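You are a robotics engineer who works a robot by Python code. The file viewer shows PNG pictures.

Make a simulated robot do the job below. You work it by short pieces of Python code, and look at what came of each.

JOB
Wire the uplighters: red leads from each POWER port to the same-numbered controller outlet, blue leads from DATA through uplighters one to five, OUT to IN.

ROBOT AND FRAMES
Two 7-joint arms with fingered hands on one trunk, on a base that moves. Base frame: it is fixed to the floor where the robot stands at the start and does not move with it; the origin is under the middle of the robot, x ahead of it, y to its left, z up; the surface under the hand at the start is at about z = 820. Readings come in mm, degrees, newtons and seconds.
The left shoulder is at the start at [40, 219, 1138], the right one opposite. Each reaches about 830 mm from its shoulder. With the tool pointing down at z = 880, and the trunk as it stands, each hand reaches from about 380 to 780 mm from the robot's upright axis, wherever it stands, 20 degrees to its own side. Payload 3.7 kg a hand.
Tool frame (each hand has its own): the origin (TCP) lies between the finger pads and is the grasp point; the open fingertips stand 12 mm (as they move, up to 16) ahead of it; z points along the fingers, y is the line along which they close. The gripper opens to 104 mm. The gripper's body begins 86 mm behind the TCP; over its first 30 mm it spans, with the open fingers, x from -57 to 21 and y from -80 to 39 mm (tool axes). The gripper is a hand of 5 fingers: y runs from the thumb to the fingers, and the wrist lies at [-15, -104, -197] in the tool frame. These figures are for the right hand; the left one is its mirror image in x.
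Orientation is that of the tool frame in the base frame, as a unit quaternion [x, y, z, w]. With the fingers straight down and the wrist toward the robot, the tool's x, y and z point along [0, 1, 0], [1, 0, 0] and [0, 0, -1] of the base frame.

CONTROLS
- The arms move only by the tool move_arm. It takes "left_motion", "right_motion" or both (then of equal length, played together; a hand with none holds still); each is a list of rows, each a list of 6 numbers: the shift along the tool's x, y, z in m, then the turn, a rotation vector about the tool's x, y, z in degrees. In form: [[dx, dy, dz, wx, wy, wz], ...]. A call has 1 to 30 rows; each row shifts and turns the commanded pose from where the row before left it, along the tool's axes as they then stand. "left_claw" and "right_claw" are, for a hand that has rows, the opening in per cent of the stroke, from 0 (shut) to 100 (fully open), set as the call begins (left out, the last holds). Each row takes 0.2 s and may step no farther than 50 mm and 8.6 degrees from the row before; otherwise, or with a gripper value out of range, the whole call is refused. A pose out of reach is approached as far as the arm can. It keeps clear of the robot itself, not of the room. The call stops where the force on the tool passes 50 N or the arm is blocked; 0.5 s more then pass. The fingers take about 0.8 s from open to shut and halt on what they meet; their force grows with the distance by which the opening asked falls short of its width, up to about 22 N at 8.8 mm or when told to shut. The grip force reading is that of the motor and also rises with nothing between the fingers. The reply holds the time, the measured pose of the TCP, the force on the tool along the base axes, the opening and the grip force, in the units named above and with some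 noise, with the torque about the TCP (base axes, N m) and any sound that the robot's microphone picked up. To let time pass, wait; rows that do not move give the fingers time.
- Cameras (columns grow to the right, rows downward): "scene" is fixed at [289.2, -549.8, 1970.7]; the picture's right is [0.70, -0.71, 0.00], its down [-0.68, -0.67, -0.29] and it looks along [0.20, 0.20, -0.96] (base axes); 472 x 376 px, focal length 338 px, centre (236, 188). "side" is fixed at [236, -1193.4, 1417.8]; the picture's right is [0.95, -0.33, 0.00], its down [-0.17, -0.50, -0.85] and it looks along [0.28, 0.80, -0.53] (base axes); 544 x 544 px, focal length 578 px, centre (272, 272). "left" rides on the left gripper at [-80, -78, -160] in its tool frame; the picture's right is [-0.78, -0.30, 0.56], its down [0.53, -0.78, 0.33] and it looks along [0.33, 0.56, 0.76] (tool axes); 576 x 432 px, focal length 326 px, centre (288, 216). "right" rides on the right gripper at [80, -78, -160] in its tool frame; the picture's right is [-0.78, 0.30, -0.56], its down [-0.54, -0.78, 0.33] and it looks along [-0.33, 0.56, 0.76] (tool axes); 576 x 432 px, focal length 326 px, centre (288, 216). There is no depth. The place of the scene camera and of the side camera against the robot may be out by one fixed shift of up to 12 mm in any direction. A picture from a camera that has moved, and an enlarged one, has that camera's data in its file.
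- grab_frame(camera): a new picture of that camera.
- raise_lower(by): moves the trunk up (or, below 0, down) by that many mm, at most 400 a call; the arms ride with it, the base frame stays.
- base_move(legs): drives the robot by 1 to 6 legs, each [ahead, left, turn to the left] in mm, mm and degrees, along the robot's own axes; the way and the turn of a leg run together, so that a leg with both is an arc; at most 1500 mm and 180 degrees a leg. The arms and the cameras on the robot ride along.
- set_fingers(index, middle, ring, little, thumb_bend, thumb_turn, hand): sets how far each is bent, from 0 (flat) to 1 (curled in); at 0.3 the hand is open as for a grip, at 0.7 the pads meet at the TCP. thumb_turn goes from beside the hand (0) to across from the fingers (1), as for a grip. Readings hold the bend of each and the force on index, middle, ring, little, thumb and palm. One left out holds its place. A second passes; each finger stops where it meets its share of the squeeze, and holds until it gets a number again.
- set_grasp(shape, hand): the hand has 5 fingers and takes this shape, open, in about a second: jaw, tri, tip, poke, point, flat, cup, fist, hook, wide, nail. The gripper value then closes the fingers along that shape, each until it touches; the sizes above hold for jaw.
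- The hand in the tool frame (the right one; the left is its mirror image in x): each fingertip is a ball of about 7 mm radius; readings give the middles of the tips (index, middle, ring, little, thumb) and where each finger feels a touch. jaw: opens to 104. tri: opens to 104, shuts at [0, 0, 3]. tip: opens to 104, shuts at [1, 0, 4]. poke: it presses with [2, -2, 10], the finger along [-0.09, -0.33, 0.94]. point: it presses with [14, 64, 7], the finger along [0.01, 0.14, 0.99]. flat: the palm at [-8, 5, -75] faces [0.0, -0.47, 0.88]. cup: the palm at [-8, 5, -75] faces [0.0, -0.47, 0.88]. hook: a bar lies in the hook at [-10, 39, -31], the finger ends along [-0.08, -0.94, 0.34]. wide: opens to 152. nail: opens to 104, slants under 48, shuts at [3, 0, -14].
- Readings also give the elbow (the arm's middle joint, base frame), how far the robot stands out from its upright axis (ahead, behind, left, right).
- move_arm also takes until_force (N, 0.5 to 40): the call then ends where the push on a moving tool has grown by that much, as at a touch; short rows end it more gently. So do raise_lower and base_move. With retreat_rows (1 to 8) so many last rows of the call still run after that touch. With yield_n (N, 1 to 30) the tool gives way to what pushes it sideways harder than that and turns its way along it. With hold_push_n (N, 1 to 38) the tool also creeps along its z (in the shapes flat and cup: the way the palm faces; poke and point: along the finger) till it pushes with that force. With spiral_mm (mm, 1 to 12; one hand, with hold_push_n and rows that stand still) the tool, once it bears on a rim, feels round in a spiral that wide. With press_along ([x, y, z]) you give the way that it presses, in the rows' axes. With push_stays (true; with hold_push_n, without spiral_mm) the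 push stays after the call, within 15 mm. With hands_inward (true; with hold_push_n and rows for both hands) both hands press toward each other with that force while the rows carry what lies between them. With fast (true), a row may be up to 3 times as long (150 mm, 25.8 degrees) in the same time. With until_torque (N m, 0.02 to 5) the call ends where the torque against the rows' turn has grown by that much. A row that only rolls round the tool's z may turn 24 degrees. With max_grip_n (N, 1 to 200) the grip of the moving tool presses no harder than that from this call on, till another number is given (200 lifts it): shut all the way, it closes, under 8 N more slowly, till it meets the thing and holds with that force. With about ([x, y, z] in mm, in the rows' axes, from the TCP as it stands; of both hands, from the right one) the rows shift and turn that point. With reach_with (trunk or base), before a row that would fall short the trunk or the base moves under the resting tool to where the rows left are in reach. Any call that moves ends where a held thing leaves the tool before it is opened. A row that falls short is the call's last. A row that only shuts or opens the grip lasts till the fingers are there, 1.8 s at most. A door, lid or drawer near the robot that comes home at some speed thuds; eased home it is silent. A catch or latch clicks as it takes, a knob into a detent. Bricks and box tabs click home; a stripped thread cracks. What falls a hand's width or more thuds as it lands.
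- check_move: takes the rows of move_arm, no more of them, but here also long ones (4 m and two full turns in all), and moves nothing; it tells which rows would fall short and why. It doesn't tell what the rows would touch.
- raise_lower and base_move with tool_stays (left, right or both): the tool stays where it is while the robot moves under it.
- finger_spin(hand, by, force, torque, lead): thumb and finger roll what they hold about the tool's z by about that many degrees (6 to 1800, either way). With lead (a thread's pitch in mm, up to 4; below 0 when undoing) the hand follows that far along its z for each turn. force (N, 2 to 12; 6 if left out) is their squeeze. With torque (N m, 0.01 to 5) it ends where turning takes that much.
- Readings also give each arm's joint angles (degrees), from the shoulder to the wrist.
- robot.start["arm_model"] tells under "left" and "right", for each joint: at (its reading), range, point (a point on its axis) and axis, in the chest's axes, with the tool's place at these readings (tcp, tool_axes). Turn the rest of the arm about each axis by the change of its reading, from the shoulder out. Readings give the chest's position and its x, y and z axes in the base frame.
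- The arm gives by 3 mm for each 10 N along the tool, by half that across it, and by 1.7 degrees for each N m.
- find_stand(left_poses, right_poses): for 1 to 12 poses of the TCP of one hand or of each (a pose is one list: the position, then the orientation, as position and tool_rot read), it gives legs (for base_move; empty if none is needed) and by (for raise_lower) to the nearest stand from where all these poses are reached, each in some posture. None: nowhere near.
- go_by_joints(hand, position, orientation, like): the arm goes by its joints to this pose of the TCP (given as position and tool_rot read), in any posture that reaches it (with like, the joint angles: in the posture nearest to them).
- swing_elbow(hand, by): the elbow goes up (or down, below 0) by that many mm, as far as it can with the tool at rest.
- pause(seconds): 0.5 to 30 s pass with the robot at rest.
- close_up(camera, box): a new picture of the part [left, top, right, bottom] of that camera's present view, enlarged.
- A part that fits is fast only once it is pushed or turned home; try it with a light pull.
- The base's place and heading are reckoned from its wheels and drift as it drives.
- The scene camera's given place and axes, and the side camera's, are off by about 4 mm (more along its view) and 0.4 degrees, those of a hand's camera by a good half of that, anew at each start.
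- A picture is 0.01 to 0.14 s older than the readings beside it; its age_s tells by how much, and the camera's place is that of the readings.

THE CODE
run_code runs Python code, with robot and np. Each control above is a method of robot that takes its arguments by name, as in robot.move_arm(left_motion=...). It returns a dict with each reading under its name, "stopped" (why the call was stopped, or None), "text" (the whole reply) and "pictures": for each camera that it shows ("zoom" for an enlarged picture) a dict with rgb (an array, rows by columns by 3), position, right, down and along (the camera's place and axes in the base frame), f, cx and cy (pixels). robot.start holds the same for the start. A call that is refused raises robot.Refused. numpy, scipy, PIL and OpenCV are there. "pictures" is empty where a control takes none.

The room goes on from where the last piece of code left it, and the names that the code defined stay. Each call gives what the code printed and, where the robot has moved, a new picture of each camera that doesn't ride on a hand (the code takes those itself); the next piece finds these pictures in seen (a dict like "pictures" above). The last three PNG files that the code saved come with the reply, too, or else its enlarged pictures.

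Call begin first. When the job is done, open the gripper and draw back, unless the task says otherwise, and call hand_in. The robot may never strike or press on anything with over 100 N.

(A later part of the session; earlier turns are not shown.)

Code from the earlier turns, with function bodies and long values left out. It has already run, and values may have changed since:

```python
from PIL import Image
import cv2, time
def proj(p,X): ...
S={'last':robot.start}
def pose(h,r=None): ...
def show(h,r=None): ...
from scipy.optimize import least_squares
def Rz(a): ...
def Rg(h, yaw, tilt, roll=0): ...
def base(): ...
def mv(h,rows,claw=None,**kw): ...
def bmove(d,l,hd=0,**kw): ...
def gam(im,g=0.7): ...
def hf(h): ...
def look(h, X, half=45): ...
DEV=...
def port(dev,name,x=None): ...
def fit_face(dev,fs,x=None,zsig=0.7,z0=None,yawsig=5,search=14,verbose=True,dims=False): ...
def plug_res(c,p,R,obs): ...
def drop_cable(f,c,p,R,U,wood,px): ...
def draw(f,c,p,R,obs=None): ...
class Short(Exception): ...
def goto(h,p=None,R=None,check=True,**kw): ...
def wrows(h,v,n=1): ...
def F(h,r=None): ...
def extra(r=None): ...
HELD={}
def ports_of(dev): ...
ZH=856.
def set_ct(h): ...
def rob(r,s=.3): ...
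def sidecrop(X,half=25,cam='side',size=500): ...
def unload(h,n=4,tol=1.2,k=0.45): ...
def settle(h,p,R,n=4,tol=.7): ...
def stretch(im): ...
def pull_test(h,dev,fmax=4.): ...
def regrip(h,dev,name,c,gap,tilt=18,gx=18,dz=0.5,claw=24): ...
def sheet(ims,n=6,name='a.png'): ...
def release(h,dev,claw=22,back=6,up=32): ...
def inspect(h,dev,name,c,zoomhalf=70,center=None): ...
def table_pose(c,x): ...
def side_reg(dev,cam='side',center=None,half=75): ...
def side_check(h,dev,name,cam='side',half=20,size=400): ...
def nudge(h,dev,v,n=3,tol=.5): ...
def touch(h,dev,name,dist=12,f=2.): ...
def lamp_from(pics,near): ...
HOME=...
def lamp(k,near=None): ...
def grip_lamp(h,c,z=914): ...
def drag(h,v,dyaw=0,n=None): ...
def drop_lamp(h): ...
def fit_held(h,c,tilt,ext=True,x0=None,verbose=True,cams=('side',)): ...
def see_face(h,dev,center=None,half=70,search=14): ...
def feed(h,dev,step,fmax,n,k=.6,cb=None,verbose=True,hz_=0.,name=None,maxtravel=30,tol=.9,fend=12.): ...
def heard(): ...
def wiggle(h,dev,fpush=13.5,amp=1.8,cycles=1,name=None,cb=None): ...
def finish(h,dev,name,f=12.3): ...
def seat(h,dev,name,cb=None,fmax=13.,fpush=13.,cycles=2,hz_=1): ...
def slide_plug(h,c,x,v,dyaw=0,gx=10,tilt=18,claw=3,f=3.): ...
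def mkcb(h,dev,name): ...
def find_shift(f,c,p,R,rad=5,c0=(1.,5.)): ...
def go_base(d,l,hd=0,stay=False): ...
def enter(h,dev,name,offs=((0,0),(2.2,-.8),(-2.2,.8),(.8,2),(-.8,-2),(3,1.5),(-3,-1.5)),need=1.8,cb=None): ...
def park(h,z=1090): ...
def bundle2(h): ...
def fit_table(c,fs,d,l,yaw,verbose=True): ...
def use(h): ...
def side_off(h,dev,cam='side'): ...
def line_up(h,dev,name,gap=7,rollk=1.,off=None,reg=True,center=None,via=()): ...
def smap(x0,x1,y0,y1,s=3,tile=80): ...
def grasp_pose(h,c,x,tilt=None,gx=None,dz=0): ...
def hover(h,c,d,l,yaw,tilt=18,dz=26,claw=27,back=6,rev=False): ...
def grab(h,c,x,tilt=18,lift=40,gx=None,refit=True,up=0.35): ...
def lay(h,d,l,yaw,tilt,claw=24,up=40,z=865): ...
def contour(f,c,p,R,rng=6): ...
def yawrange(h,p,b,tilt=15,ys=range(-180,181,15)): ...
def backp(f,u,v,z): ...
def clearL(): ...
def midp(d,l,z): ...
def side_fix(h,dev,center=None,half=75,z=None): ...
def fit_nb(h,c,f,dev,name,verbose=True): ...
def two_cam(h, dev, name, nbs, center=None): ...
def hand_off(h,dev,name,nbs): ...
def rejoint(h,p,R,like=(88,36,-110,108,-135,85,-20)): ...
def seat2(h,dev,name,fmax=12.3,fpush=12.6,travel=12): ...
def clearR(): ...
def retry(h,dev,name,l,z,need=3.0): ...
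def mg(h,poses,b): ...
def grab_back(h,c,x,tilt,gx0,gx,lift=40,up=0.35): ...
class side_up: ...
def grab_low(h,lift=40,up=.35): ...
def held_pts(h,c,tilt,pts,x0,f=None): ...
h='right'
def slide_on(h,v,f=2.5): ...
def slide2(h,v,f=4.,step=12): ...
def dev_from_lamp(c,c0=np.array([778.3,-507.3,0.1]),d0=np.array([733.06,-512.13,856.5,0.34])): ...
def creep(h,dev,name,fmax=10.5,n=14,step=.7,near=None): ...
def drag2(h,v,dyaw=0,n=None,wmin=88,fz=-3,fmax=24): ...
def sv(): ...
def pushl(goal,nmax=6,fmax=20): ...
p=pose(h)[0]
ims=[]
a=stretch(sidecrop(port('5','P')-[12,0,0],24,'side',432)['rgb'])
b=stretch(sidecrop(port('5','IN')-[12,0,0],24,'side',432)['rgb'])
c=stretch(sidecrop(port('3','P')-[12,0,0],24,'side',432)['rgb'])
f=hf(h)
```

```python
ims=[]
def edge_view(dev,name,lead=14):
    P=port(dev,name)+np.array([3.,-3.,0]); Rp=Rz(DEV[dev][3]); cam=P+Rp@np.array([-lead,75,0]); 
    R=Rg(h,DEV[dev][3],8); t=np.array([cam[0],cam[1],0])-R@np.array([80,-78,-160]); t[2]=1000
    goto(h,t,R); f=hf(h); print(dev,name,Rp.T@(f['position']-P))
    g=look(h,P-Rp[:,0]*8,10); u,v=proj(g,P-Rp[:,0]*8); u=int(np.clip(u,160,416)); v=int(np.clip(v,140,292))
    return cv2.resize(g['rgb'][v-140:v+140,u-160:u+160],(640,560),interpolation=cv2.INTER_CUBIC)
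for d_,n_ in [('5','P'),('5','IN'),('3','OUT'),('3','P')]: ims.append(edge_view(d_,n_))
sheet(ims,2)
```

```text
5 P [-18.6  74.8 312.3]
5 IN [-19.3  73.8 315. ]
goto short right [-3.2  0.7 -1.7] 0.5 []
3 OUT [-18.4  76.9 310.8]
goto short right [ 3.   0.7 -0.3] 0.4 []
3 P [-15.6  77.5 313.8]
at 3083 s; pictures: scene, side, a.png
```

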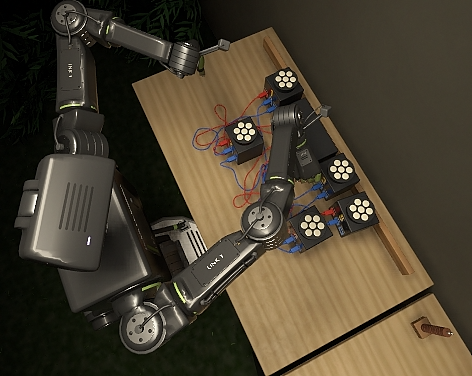

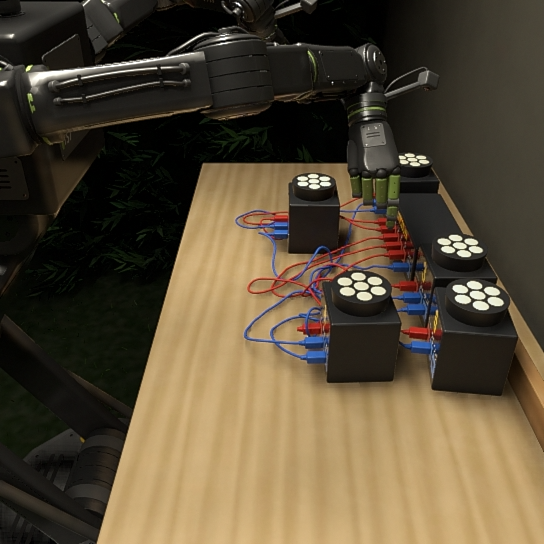

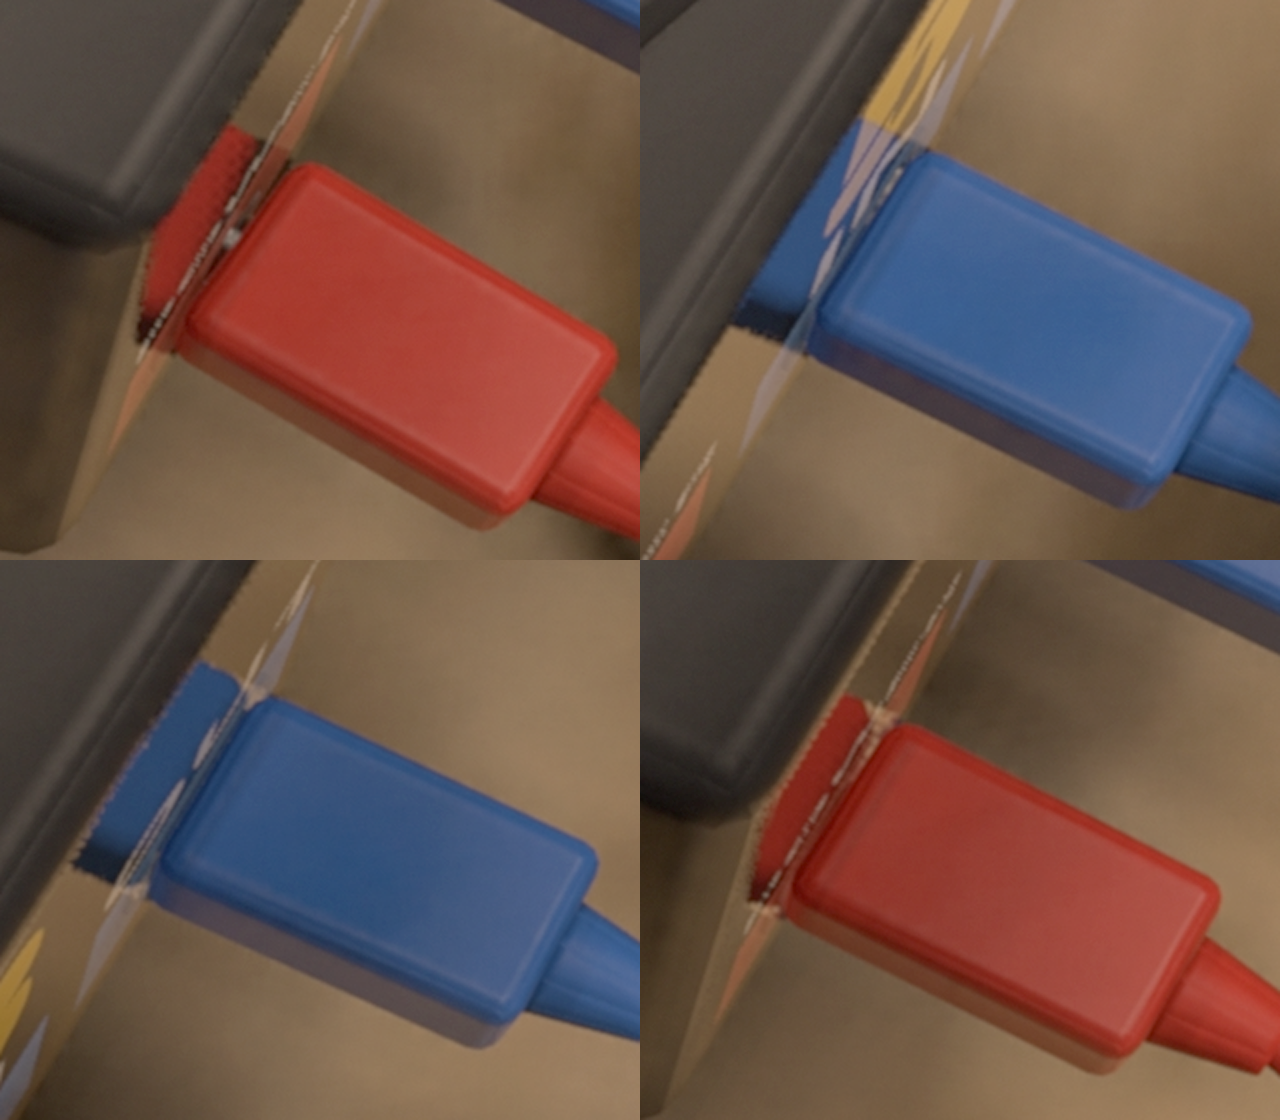

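```python
mv(h,[[0]*6]*4,claw=0); R=Rg(h,0,12); off=R@[0,0,3.6]
goto(h,[800,-190,960],R); goto(h,[815,-188,905],R,step=8,until_force=4)
g=look(h,port('3','P')-[15,0,0],60); x3=fit_face('3',[look(h,DEV['3'][:3],75)],zsig=1,z0=ZH,search=8); 
def nbfit(dev,name,c='r',half=40):
    g=look(h,port(dev,name)-Rz(DEV[dev][3])[:,0]*15,half); Rp=Rz(DEV[dev][3])
    def P(x): return port(dev,name)+Rp@np.array([-x[0],x[1],0]),Rp@Rz(x[2])
    x=np.array(S.get('nb0',[0.5,0,0]),float)
    for rng in (5,3,1.5):
        p,Rr=P(x); obs=[drop_cable(g,c,p,Rr,*contour(g,c,p,Rr,rng))]
        fr=proj(g,p-Rr[:,0]*4); bk=proj(g,p-Rr[:,0]*30); f_,U,wood,px=obs[0]; k=(U-fr)@(bk-fr)>0; obs=[(f_,U[k],wood[k],px)]
        s=least_squares(lambda y:np.r_[rob(plug_res(c,*P(y),obs)),y[2]/20.],x,max_nfev=25); x=s.x
    return x,draw(g,c,*P(x))
S['nb0']=[-2,-3,0]; xx,im=nbfit('3','P'); print(xx); sheet([im,hf(h)['rgb']],2)
```

```text
goto short right [-0.2 -2.8 -1.6] 0.1 []
face 3 [868.86, -256.32, 855.97, -0.13] n 12 mad 0.17
[-1.9 -0.7 -2.7]
at 3091 s; pictures: scene, side, a.png
```

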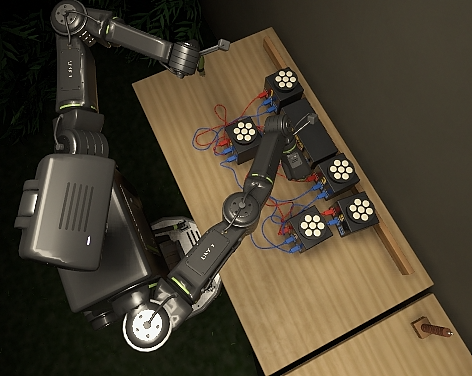

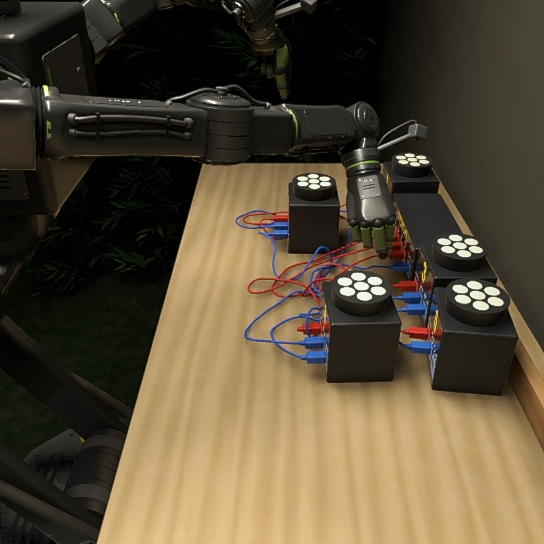

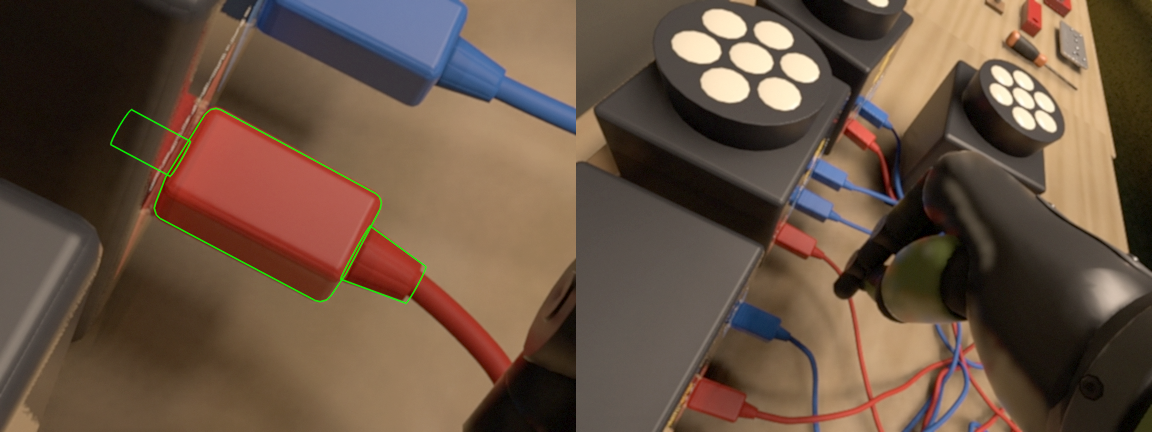

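```python
mv(h,[[0]*6]*3,claw=4); print(S['last']['right_fingertips'])
tg=np.array([844,-187,858.])-off; r=goto(h,tg+[0,0,25],R,step=8,until_force=3); r=goto(h,tg,R,step=5,until_force=3); print(settle(h,tg,R,n=2,tol=.8))
def sy(): return sidecrop(port('3','P')-[16,0,0],26,'side',300)['rgb']
ims=[sy()]; hs=[look(h,port('3','P')-[15,0,0],30)['rgb']]
for i in range(16):
    r=mv(h,wrows(h,[0,-.6,0])+[[0]*6]*2); ff=r['right_finger forces']; print(i,pose(h)[0]+off,F(h),ff[0],extra() or '')
    if ff[0]>0.15: ims.append(sy())
    if ff[0]>0.7 or F(h)[1]>1.3: break
hs.append(look(h,port('3','P')-[15,0,0],30)['rgb'])
mv(h,wrows(h,[0,6,0],3)+[[0]*6]*2); ims.append(sy())
sheet(ims,len(ims),'b.png'); sheet(hs,2)
```

```text
[[2.8, -2.2, 1.0], [-8.7, -2.8, -48.2], [-25.3, -7.0, -55.6], [-35.8, -8.5, -62.1], [-7.3, -2.2, -0.6]]
Traceback (most recent call last):
  File "code311", line 2, in <module>
    tg=np.array([844,-187,858.])-off; r=goto(h,tg+[0,0,25],R,step=8,until_force=3); r=goto(h,tg,R,step=5,until_force=3); print(settle(h,tg,R,n=2,tol=.8))
                                        ~~~~^^^^^^^^^^^^^^^^^^^^^^^^^^^^^^^^^^^^^^
  File "code20", line 18, in goto
    if not ok: raise Short(t[:700])
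               ^^^^^^^^^^^^^^^^^^^^
Short: right hand would fall short: row 1 (row 1: joint 2 at its end (1 is at the shoulder); short by 30.0 mm and 0.0 degrees; no clear posture reaches the last pose from here; it does with the base 100.0 mm ahead and 0.0 to the left; it does with the tool turned by [13.0, -27.0, 4.0] degrees about the base axes; with reach_with the robot looks for a place from which the rows are in reach)
right fingertips at the last pose, as now bent (base frame): [[739.0, -450.0, 887.0], [719.0, -442.0, 933.0], [704.0, -433.0, 936.0], [692.0, -428.0, 941.0], [729.0, -447.0, 886.0]]
at 3092 s; pictures: scene, side
```

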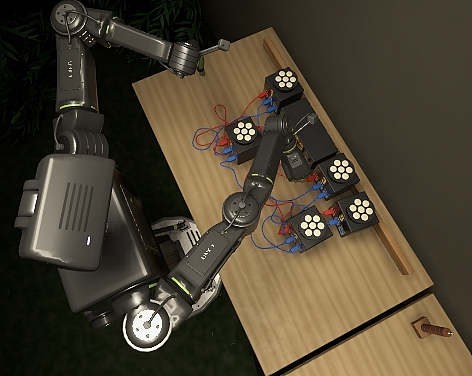

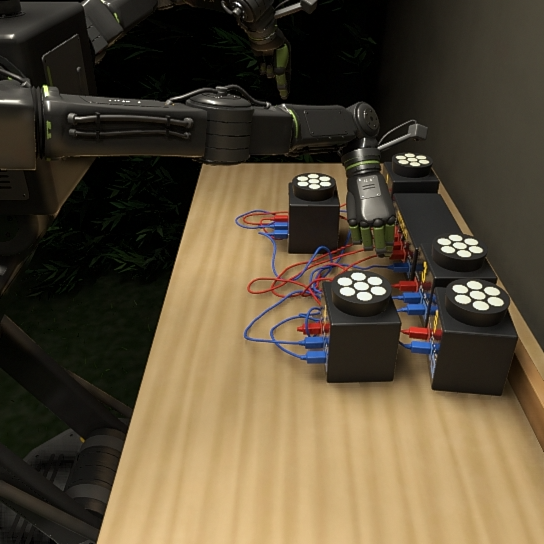

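```python
mv(h,[[0]*6]*4,claw=25); goto(h,[780,-200,930],R); goto(h,[720,-320,1030],R) if False else None
goto(h,[770,-215,1010],R); goto(h,[720,-330,1020],R); bmove(232,-70); 
print(mg(h,[([844,-187,858],0,12)],base()))
mv(h,[[0]*6]*4,claw=10); goto(h,[800,-190,960],R); goto(h,[815,-188,905],R,step=8,until_force=4)
S['nb0']=[0,0,0]; xx,im=nbfit('3','P'); print(xx,S['last']['right_fingertips']); sheet([im],1)
```

```text
base [234.8 -71.9  -0.1] None
[22]
goto short right [ 2.6 -0.8  2.1] 0.4 []
[-2.6  1.7 -2.8] [[0.3, 12.2, 3.9], [-8.9, -3.1, -47.1], [-24.7, -6.6, -55.9], [-35.3, -8.6, -62.1], [-0.1, -13.0, 2.5]]
at 3107 s; pictures: scene, side, a.png
```

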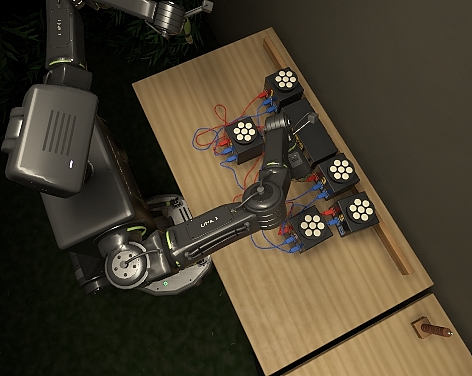

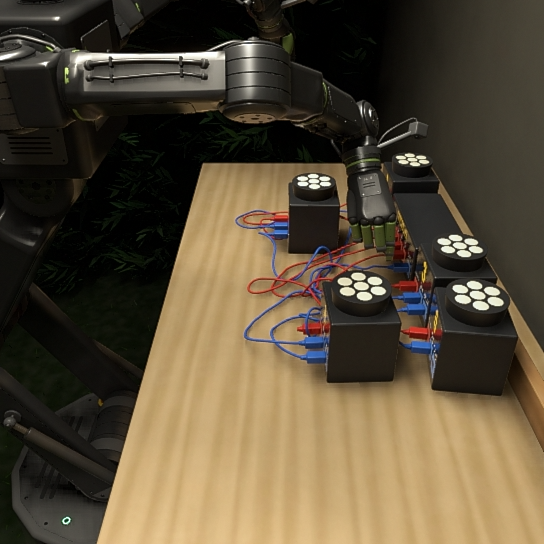

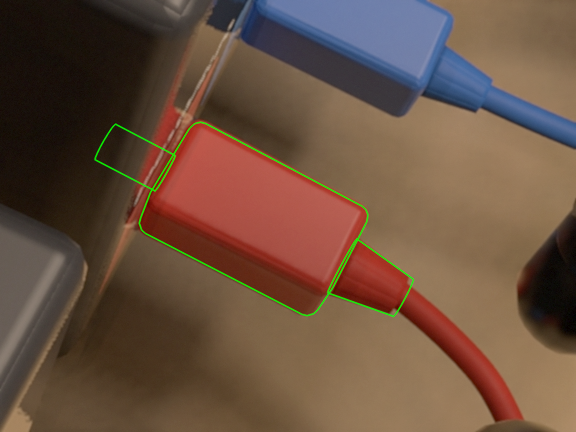

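```python
tg=np.array([845,-178,860.])-off; r=goto(h,tg+[0,0,25],R,step=8,until_force=3); r=goto(h,tg,R,step=5,until_force=3); print(settle(h,tg,R,n=2,tol=.8))
def sy(): return sidecrop(port('3','P')-[16,0,0],26,'side',300)['rgb']
ims=[sy()]; hs=[look(h,port('3','P')-[15,0,0],30)['rgb']]
for i in range(18):
    r=mv(h,wrows(h,[0,-.6,0])+[[0]*6]*2); ff=r['right_finger forces']; print(i,pose(h)[0]+off,F(h),ff[0],extra() or '')
    if ff[0]>0.15: ims.append(sy())
    if ff[0]>0.7 or F(h)[1]>1.3: break
hs.append(look(h,port('3','P')-[15,0,0],30)['rgb']); ims.append(sy())
mv(h,wrows(h,[0,6,0],3)+[[0]*6]*2); ims.append(sy())
sheet(ims,len(ims),'b.png'); sheet(hs,2)
```

```text
goto short right [-3.   0.7 -0.9] 0.1 []
goto short right [ 2.3 -0.5  2.4] 0.5 []
[ 0.3 -0.1  0.7]
0 [ 845.6 -178.9  860.5] [-0.3 -5.4  3.2] 0.1 
1 [ 845.9 -179.4  861. ] [-1.5 -5.4  4.6] 0.1 
2 [ 845.  -178.1  859.9] [-2.  -5.   3.6] 0.0 
3 [ 845.1 -178.7  860. ] [-2.  -5.   3.2] 0.1 
4 [ 845.1 -178.6  860. ] [-2.  -4.2  4.9] 0.1 
5 [ 844.9 -180.5  859.7] [-0.4 -3.6  0.5] 0.0 
6 [ 845.  -180.2  859.4] [ 0.  -2.6  0.2] 0.1 
7 [ 844.4 -180.   858.1] [ 0.4 -1.8  0.6] 0.0 
8 [ 844.8 -181.   859.7] [ 0.  -0.9  0.1] 0.0 
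9 [ 844.9 -180.9  859.7] [ 0.  -0.3 -0.1] 0.0 
10 [ 845.3 -182.2  857.5] [-0.1 -0.1  0. ] 0.0 
11 [ 844.9 -181.5  858.9] [-0.1 -0.   0.4] 0.0 
12 [ 845.2 -182.9  859.2] [-0.3  0.1  0.2] 0.1 
13 [ 845.  -182.6  859. ] [-0.1 -0.3 -0.6] 0.0 
14 [ 845.4 -183.3  858.7] [-0.1 -0.2 -0.1] 0.0 
15 [ 844.7 -184.3  858.3] [-0.1  0.   0.1] 0.0 
16 [ 845.8 -185.5  857.4] [ 0.1  0.2 -0.3] 0.0 
17 [ 845.1 -184.9  858.2] [0.3 0.3 0.2] 0.4
at 3128 s; pictures: scene, side, b.png, a.png
```

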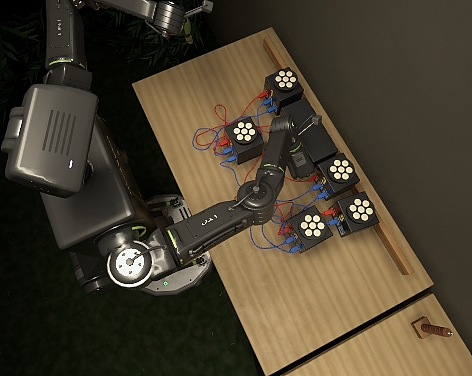

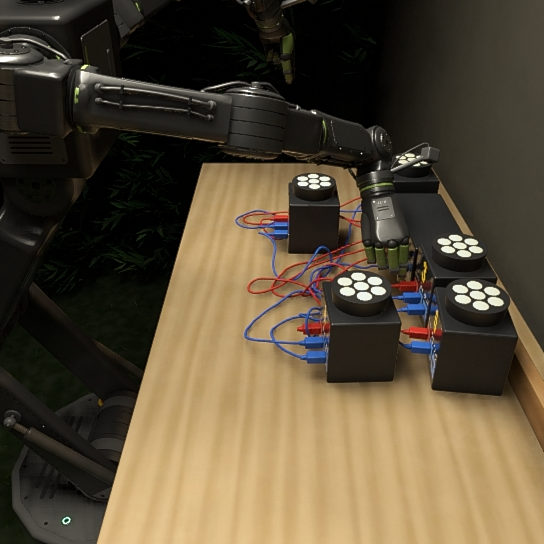

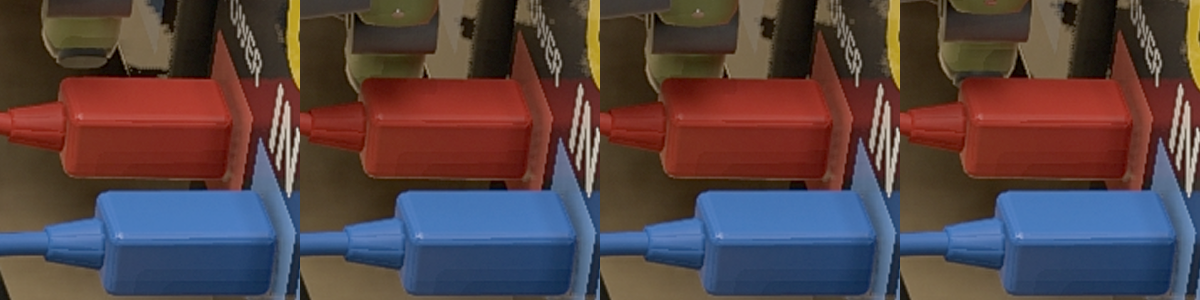

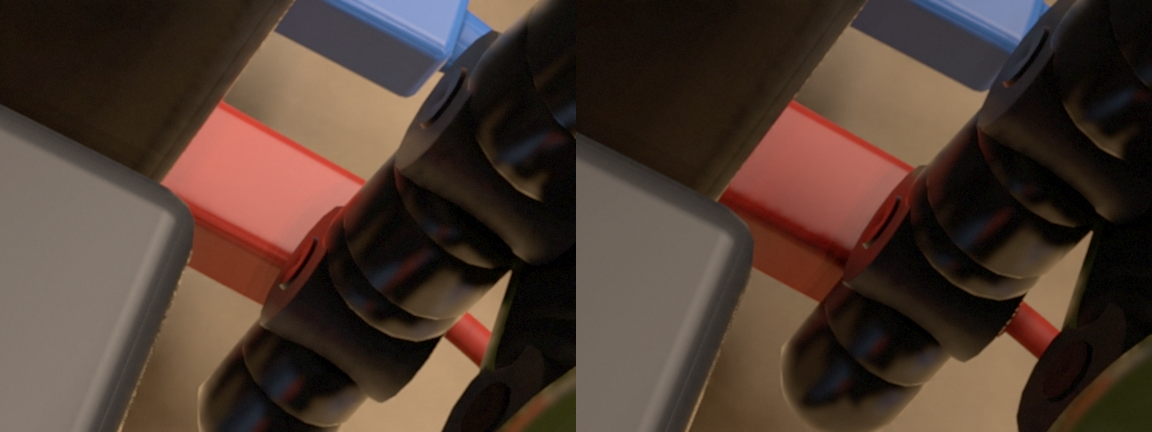

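```python
print(F(h)); mv(h,wrows(h,[0,-4.5,0],3)+[[0]*6]*2); ims=[sy()]
for i in range(8):
    r=mv(h,wrows(h,[0,-.6,0])+[[0]*6]*2); ff=r['right_finger forces']; print(i,pose(h)[0]+off,F(h),ff[0],extra() or '')
    if ff[0]>0.15: ims.append(sy())
    if ff[0]>1.0 or F(h)[1]>1.5: break
ims=[ims[0]]+ims[-2:]
mv(h,wrows(h,[0,3,0],3)+[[0]*6]*2); ims.append(sy())
r=mv(h,wrows(h,[-10,0,45],6),until_force=3); goto(h,[815,-188,905],R); 
S['nb0']=[-2,1.5,0]; xx,im=nbfit('3','P'); print(xx)
goto(h,[790,-175,960],R)
sheet(ims,len(ims),'b.png'); sheet([im[:,:432],stretch(sidecrop(port('C','DATA')-[14,0,0],26,'side',432)['rgb'])],2)
```

```text
[ 0.4 -0.2  0.5]
0 [ 844.2 -185.9  859.4] [0.1 0.2 0.3] 0.4 
1 [ 844.5 -185.9  857.6] [-0.1  0.5  0.7] 0.6 
2 [ 844.7 -186.3  857.5] [-0.5  0.   0.5] 0.7 
3 [ 844.7 -186.9  859.1] [-0.3  0.9  0.2] 1.1 
[-1.3  0.4 -1.6]
at 3137 s; pictures: scene, side, b.png, a.png
```

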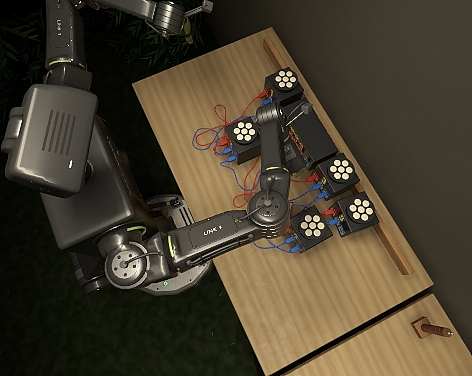

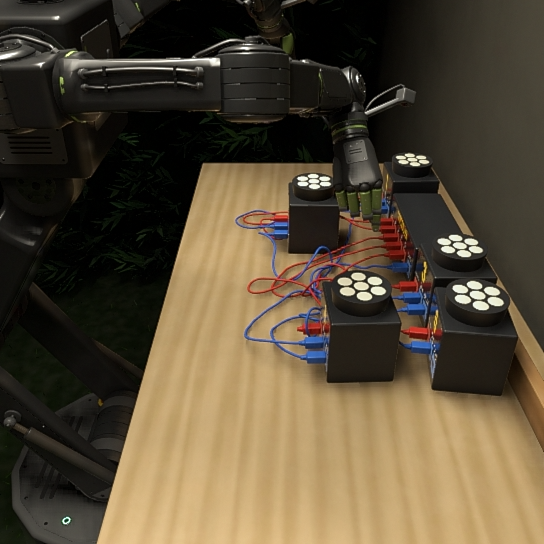

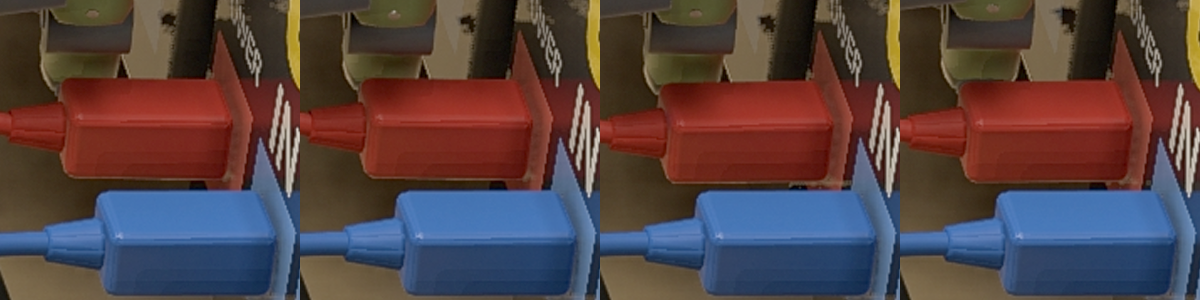

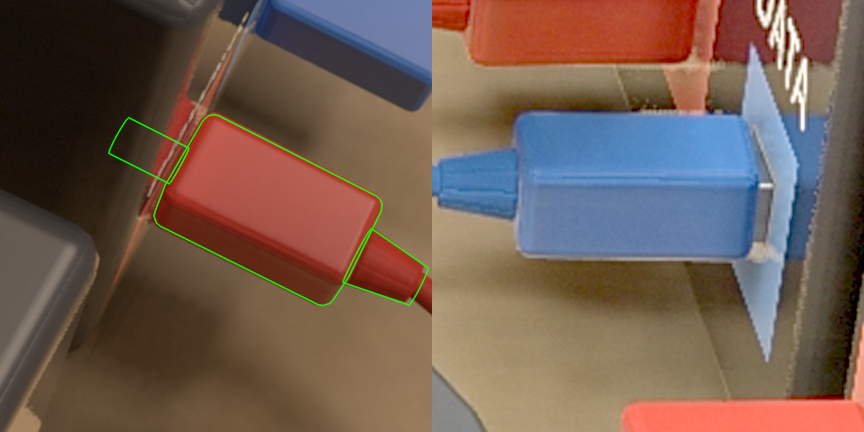

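```python
R=Rg(h,0,18); off=R@[0,0,3.6]; Pd=port('C','DATA'); print(Pd)
goto(h,[815,Pd[1],915],R,claw=24); 
S['nb0']=[0,0,0]; xx,im=nbfit('C','DATA','b'); print(xx)
front=Pd+np.array([-xx[0],xx[1],0]); tg=front+[-18,-2.0,1.5]-off
print(settle(h,tg+[-4,0,24],R,n=2,tol=1)); S['nb0']=list(xx); x2,im2=nbfit('C','DATA','b'); print(x2); sheet([im,im2],2)
```

```text
[ 863.  -151.9  856. ]
[-2.9 -1.5 -5.5]
[ 1.6  0.2 -0. ]
[-8.2  0.  -4.6]
at 3140 s; pictures: scene, side, a.png
```

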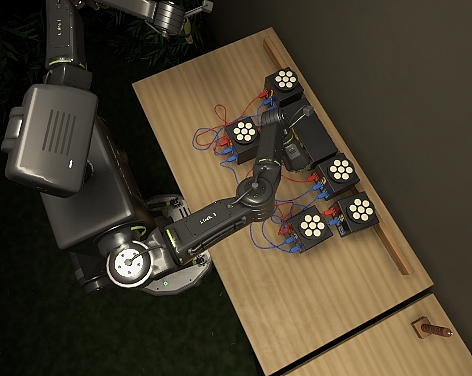

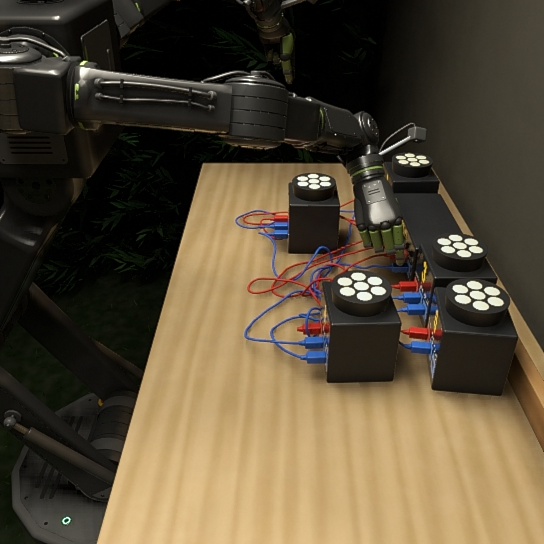

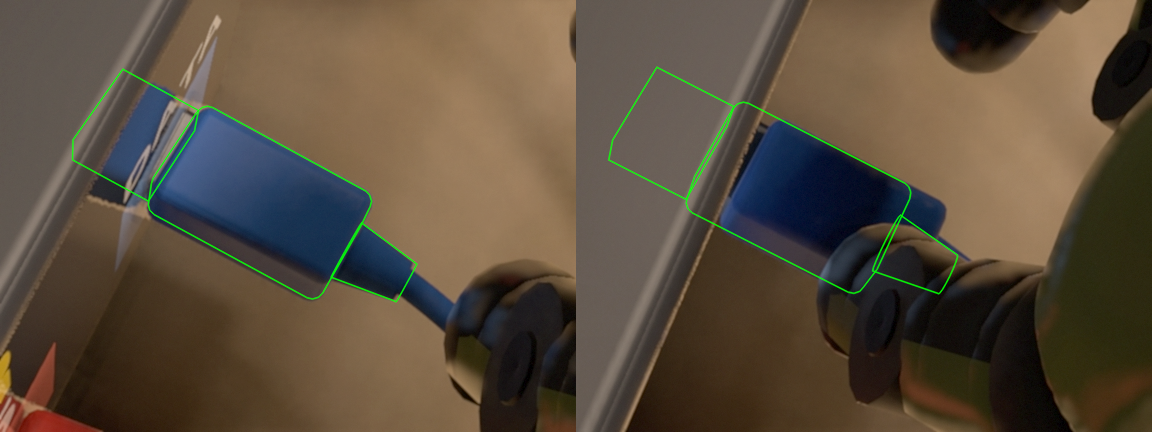

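```python
tg=np.array([847.5,-153.5,857.3])-off; print(settle(h,tg+[0,0,18],R,n=2,tol=.8))
r=goto(h,tg,R,step=3,until_force=2.5); print(r['stopped'],pose(h)[0]+off,F(h)); print(settle(h,tg,R,n=2,tol=.7),F(h))
im0=look(h,pose(h)[0],45)['rgb']; sheet([im0,look('side',Pd-[18,0,0],40)['rgb'][56:488]],2)
```

```text
[-0.9  0.1 -0.9]
None [ 848.6 -154.7  858.9] [0.7 0.7 0. ]
[-0.1 -0.7  0.9] [-1.1  0.5 -0.6]
at 3145 s; pictures: scene, side, a.png
```

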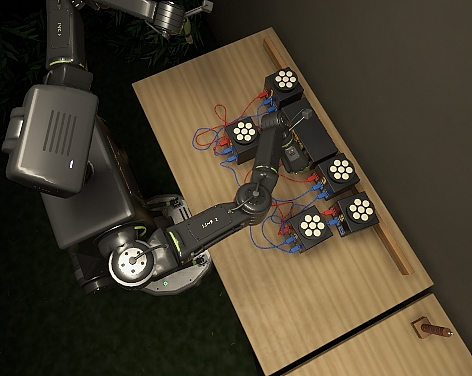

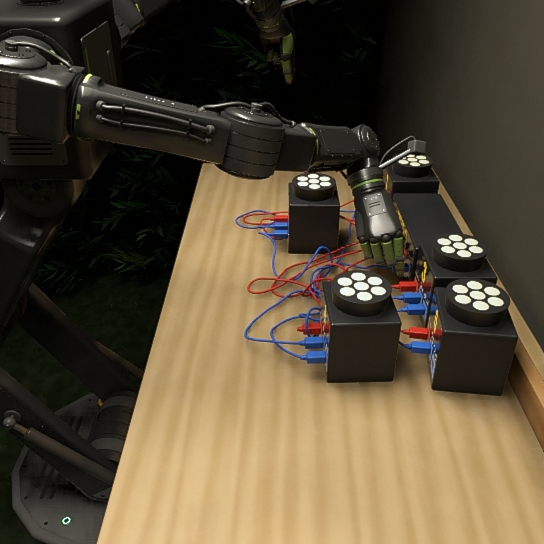

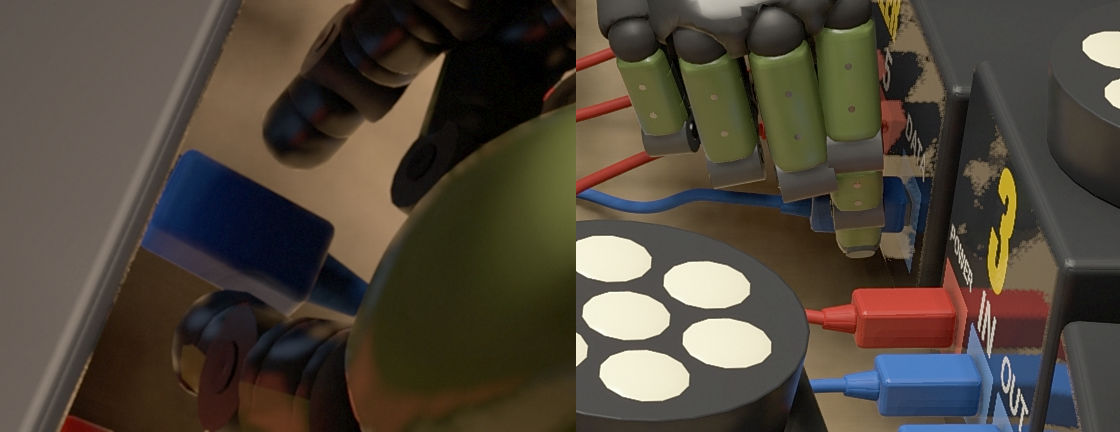

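```python
mv(h,wrows(h,[-2.5,0,-.5],2)); r=mv(h,[[0]*6]*10,claw=0); show(h); print(extra()); print(unload(h,n=4,tol=1.0))
def gapim(dev,name): return stretch(sidecrop(port(dev,name)+[2,0,0],12,'side',240)['rgb'])
def creep2(h,dev,name,fmax=12,n=16,step=.7):
    Rp=Rz(DEV[dev][3]); S['snap']=False; p0=pose(h)[0]; ims=[gapim(dev,name)]; after=0
    for i in range(n):
        f=Rp.T@F(h); e=f[1:]; lat=np.clip(e*.45,-.8,.8)*(np.abs(e)>.5); s=np.clip((fmax+f[0])*.4,-.3,step)
        r=mv(h,wrows(h,Rp@np.r_[s,lat],1)+[[0]*6]*3); f=Rp.T@F(h); ex=extra(); ims.append(gapim(dev,name))
        print(i,Rp.T@(pose(h)[0]-p0),f,r[h+'_grip_force'],ex or '')
        if any('snap' in t for t in ex): S['snap']=True
        after+=S['snap']
        if after>=2 and -f[0]>fmax-2.5: break
    return ims
ims=creep2(h,'C','DATA',fmax=12); sheet(ims,6)
```

```text
right t 3148.0 p [ 843.3 -154.2  859.5] F [-0.2 -0.7  0.1] w 7.7 g 22.3 ff [21.8, 0.0, 0.1, 0.0, 21.2, 0.0] stop None
[]
[-0.4 -0.4  0.2]
0 [ 0.2 -0.   0. ] [-1.8 -0.9  0.4] 22.1 
1 [ 0.2 -0.   0. ] [-2.3 -0.9  0.4] 22.0 
2 [ 1.7 -0.9  1.3] [-3.4 -0.1  0.4] 22.0 
3 [ 1.9 -0.7  1.3] [-5.6 -0.9  0.8] 21.9 
4 [ 1.9 -0.7  1.4] [-5.1 -0.8  1. ] 22.4 
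5 [ 2.  -0.7  2.6] [-6.2 -0.4  0.1] 21.7 
6 [ 2.  -0.7  2.3] [-6.9  0.2  0.7] 22.2 
7 [3.9 0.2 1.4] [-8.3 -0.5  0.9] 21.6 
8 [4.  0.4 1.6] [-9.9 -1.1 -0.2] 21.3 
9 [4.2 0.1 1.7] [-10.8   0.7   0.3] 22.1 
10 [3.4 0.2 1.9] [-12.   -0.3   0.4] 22.2 
11 [3.4 0.2 1.9] [-12.4  -0.1   0.1] 21.7 
12 [3.3 0.3 1.9] [-11.5  -1.   -0. ] 21.9 
13 [3.3 0.1 1.9] [-11.7   0.2   0.1] 22.0 
14 [3.2 0.1 1.9] [-12.3   0.1   0.2] 21.7 
15 [3.2 0.1 1.9] [-12.3   0.1  -0.1] 22.4
at 3163 s; pictures: scene, side, a.png
```

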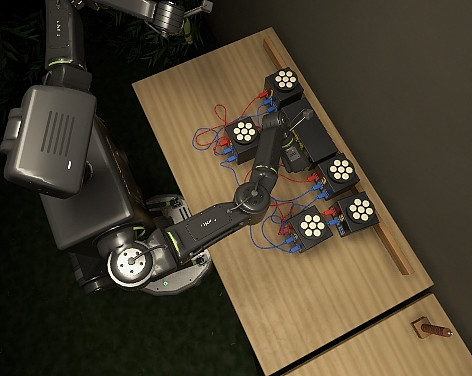

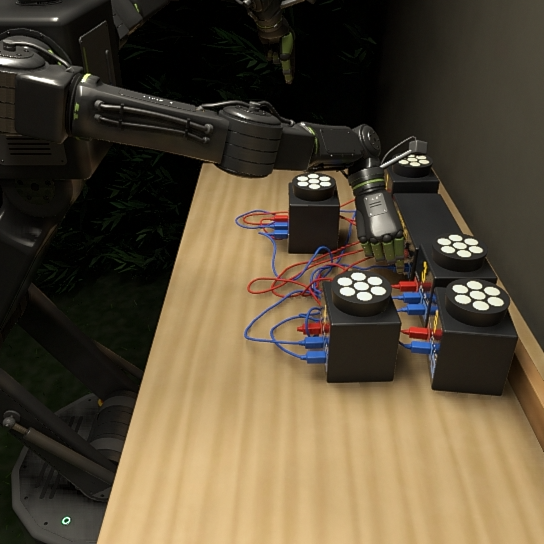

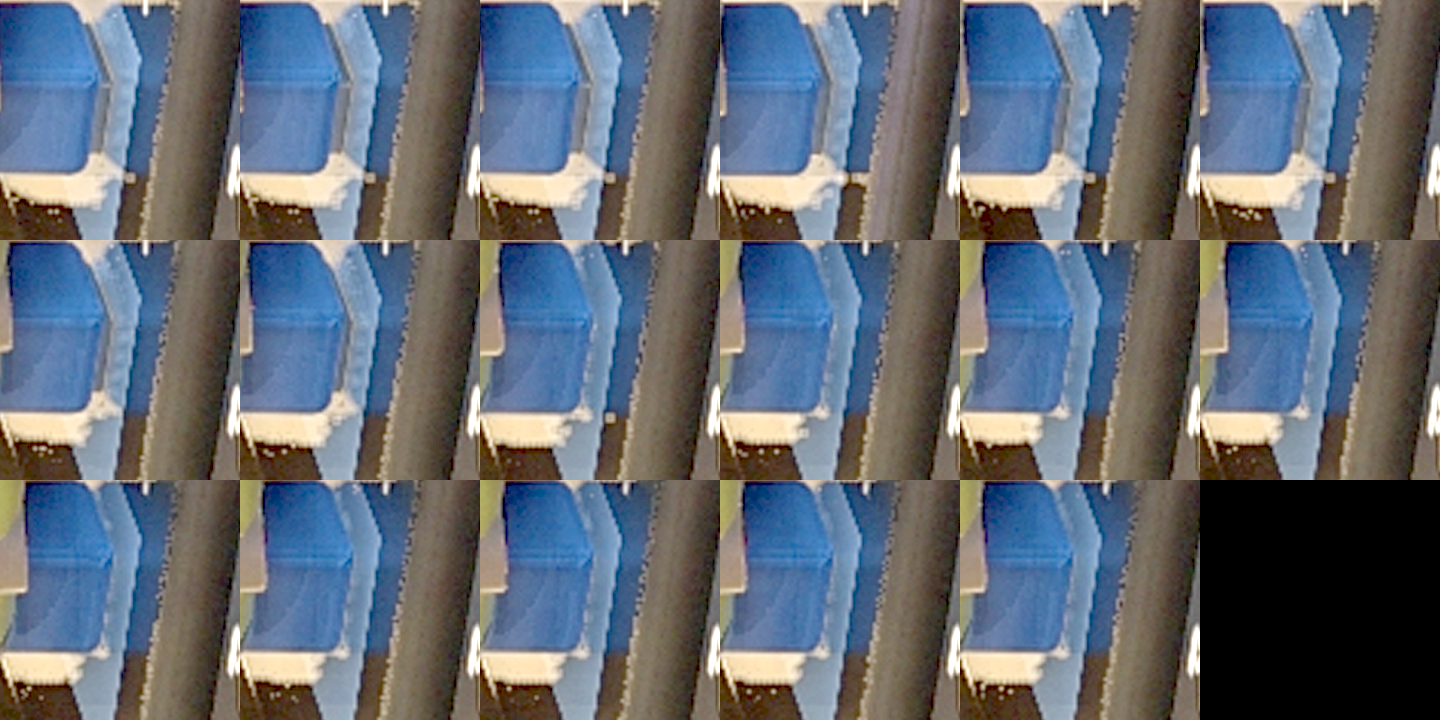

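```python
HELD[h]=dict(c='b',x=np.zeros(6),p=np.zeros(3),R=np.eye(3),tilt=18,sh=None)
ims=[gapim('C','DATA')]
ok=wiggle(h,'C',14.5,amp=1.0,cycles=1); ims.append(gapim('C','DATA')); print('snap',ok)
print(unload(h,n=5,tol=1.0)); ims.append(gapim('C','DATA'))
for i in range(8):
    r=mv(h,wrows(h,[-.6,0,0])+[[0]*6]*3); print(pose(h)[0],F(h),extra() or '')
    if F(h)[0]>3.5: break
ims.append(gapim('C','DATA')); sheet(ims,4)
```

```text
[ 0. -1.] [ 846.8 -154.   861.1] [-14.5  -0.1   1.9] 
[ 1.  -0.5] [ 846.7 -153.9  861.2] [-13.2  -0.4   0.3] 
[1.  0.5] [ 846.9 -154.   861.3] [-14.8  -0.4   0. ] 
[0. 1.] [ 846.8 -154.1  861.5] [-13.7   1.1  -1. ] 
[-1.   0.5] [ 846.9 -154.2  861.4] [-13.8   0.6   0.6] 
[-1.  -0.5] [ 847.1 -154.2  861.2] [-15.4   1.6   1.5] 
[0. 0.] [ 847.  -154.2  861.5] [-14.1   1.2  -0.5] 
snap False
[ 2.1 -0.9  0.9]
[ 844.5 -154.4  861.4] [2.6 0.1 0.4] 
[ 844.5 -154.4  861.4] [ 2.6 -0.2  0.1] 
[ 844.2 -154.4  861.5] [ 3.9 -0.1  0.5]
at 3178 s; pictures: scene, side, a.png
```

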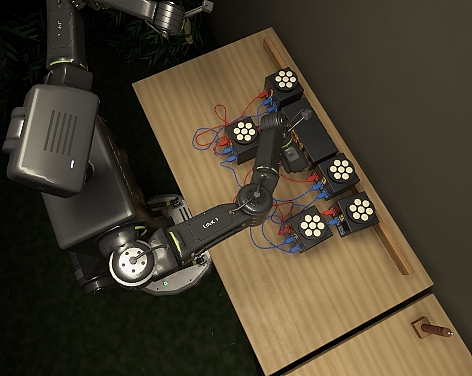

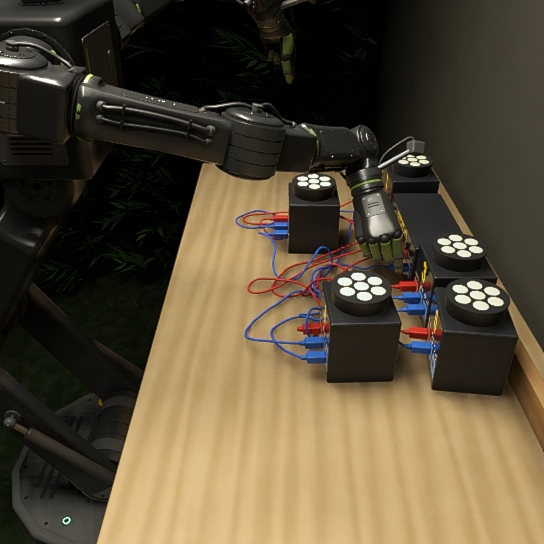

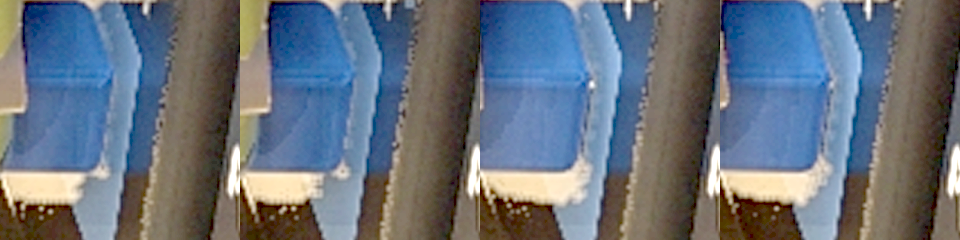

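```python
ims=[]
for i in range(14):
    f=F(h); 
    if -f[0]>11: break
    e=f[1:]; mv(h,wrows(h,np.r_[1.1,np.clip(e*.45,-.8,.8)*(np.abs(e)>.6)])+[[0]*6]*2)
print(F(h),extra()); ims.append(gapim('C','DATA'))
for i in range(12):
    f=F(h)
    if -f[0]<2.2: break
    e=f[1:]; mv(h,wrows(h,np.r_[max(-1.5,(f[0]+1.2)*.35),np.clip(e*.45,-.8,.8)*(np.abs(e)>.6)])+[[0]*6]*2)
print(F(h)); mv(h,[[0]*6]*5,claw=24); print(F(h)); r=mv(h,wrows(h,[-8,0,40],6),until_force=3); print(r['stopped']); HELD.pop(h,None)
goto(h,[800,-160,960]); ims.append(gapim('C','DATA')); sheet(ims,2,'b.png')
sheet([stretch(sidecrop(port(d_,n_)-[12,0,0],24,'side',400)['rgb']) for d_,n_ in [('C','DATA'),('3','P'),('5','P')]],3)
```

```text
[-14.2   0.2   0.1] []
[-1.2  1.3 -1.1]
[ 0.   0.1 -0.2]
None
at 3194 s; pictures: scene, side, b.png, a.png
```

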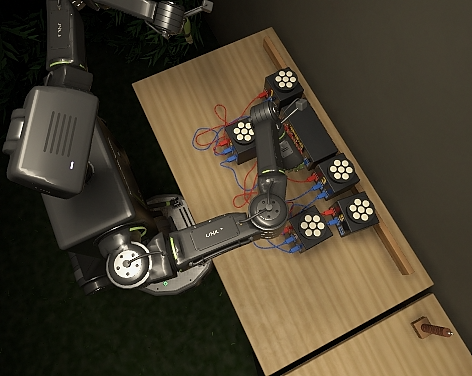

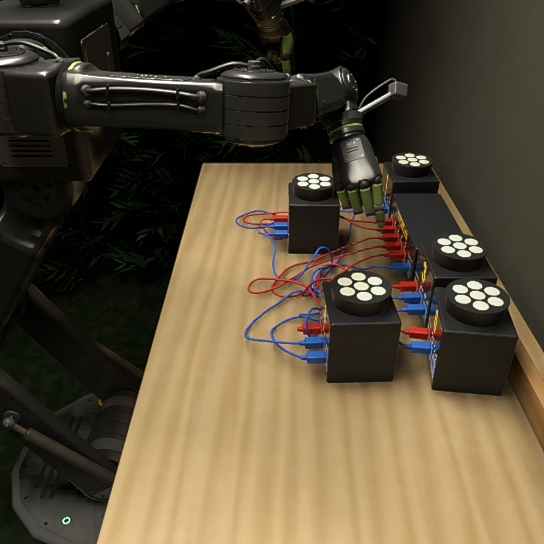

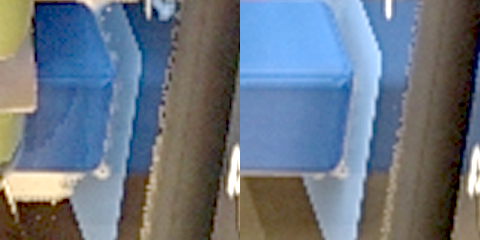

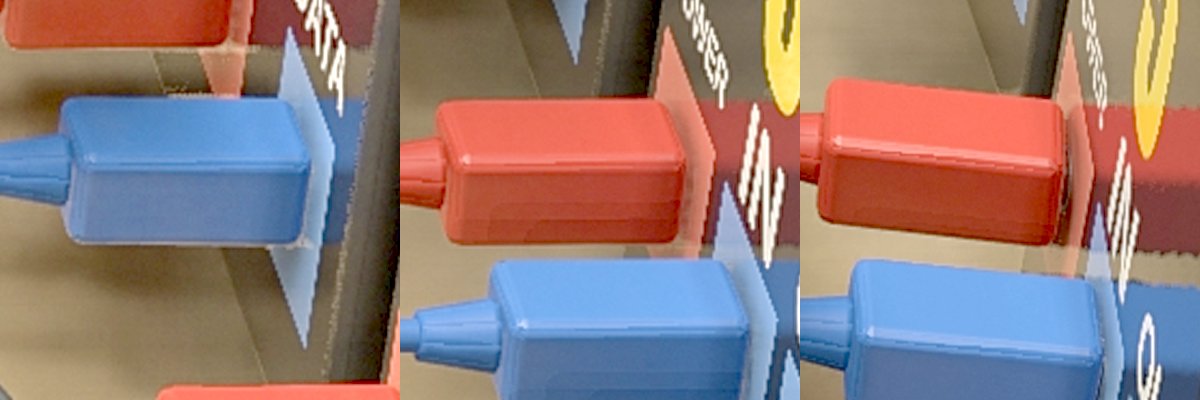

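```python
def edge_view(dev,name,lead=8,o=(2.6,1.7),z=1000,size=(400,350)):
    P=port(dev,name)+np.array([o[0],o[1],0]); Rp=Rz(DEV[dev][3]); cam=P+Rp@np.array([-lead,60,0]); 
    R=Rg(h,DEV[dev][3]+12,8); t=np.array([cam[0],cam[1],0])-R@np.array([80,-78,-160]); t[2]=z
    goto(h,t,R); g=look(h,P-Rp[:,0]*6,10); u,v=proj(g,P-Rp[:,0]*6); u=int(np.clip(u,120,456)); v=int(np.clip(v,105,327))
    im=cv2.resize(g['rgb'][v-105:v+105,u-120:u+120],size,interpolation=cv2.INTER_CUBIC); cv2.putText(im,dev+' '+name,(8,24),0,.8,(255,255,255),2); return im
print(list(ports_of('C')))
goto(h,[800,-170,1000]); ims=[]
for n_ in list(ports_of('C'))[::-1]:
    try: ims.append(edge_view('C',n_))
    except Short as e: print(n_,'short',str(e)[:150])
sheet(ims,3)
```

```text
['1', '2', '3', '4', '5', 'DATA']
1 short right hand would fall short: row 1 (row 1: joint 2 at its end (1 is at the shoulder); short by 17.0 mm and 0.0 degrees; no clear posture reaches the l
at 3199 s; pictures: scene, side, a.png
```

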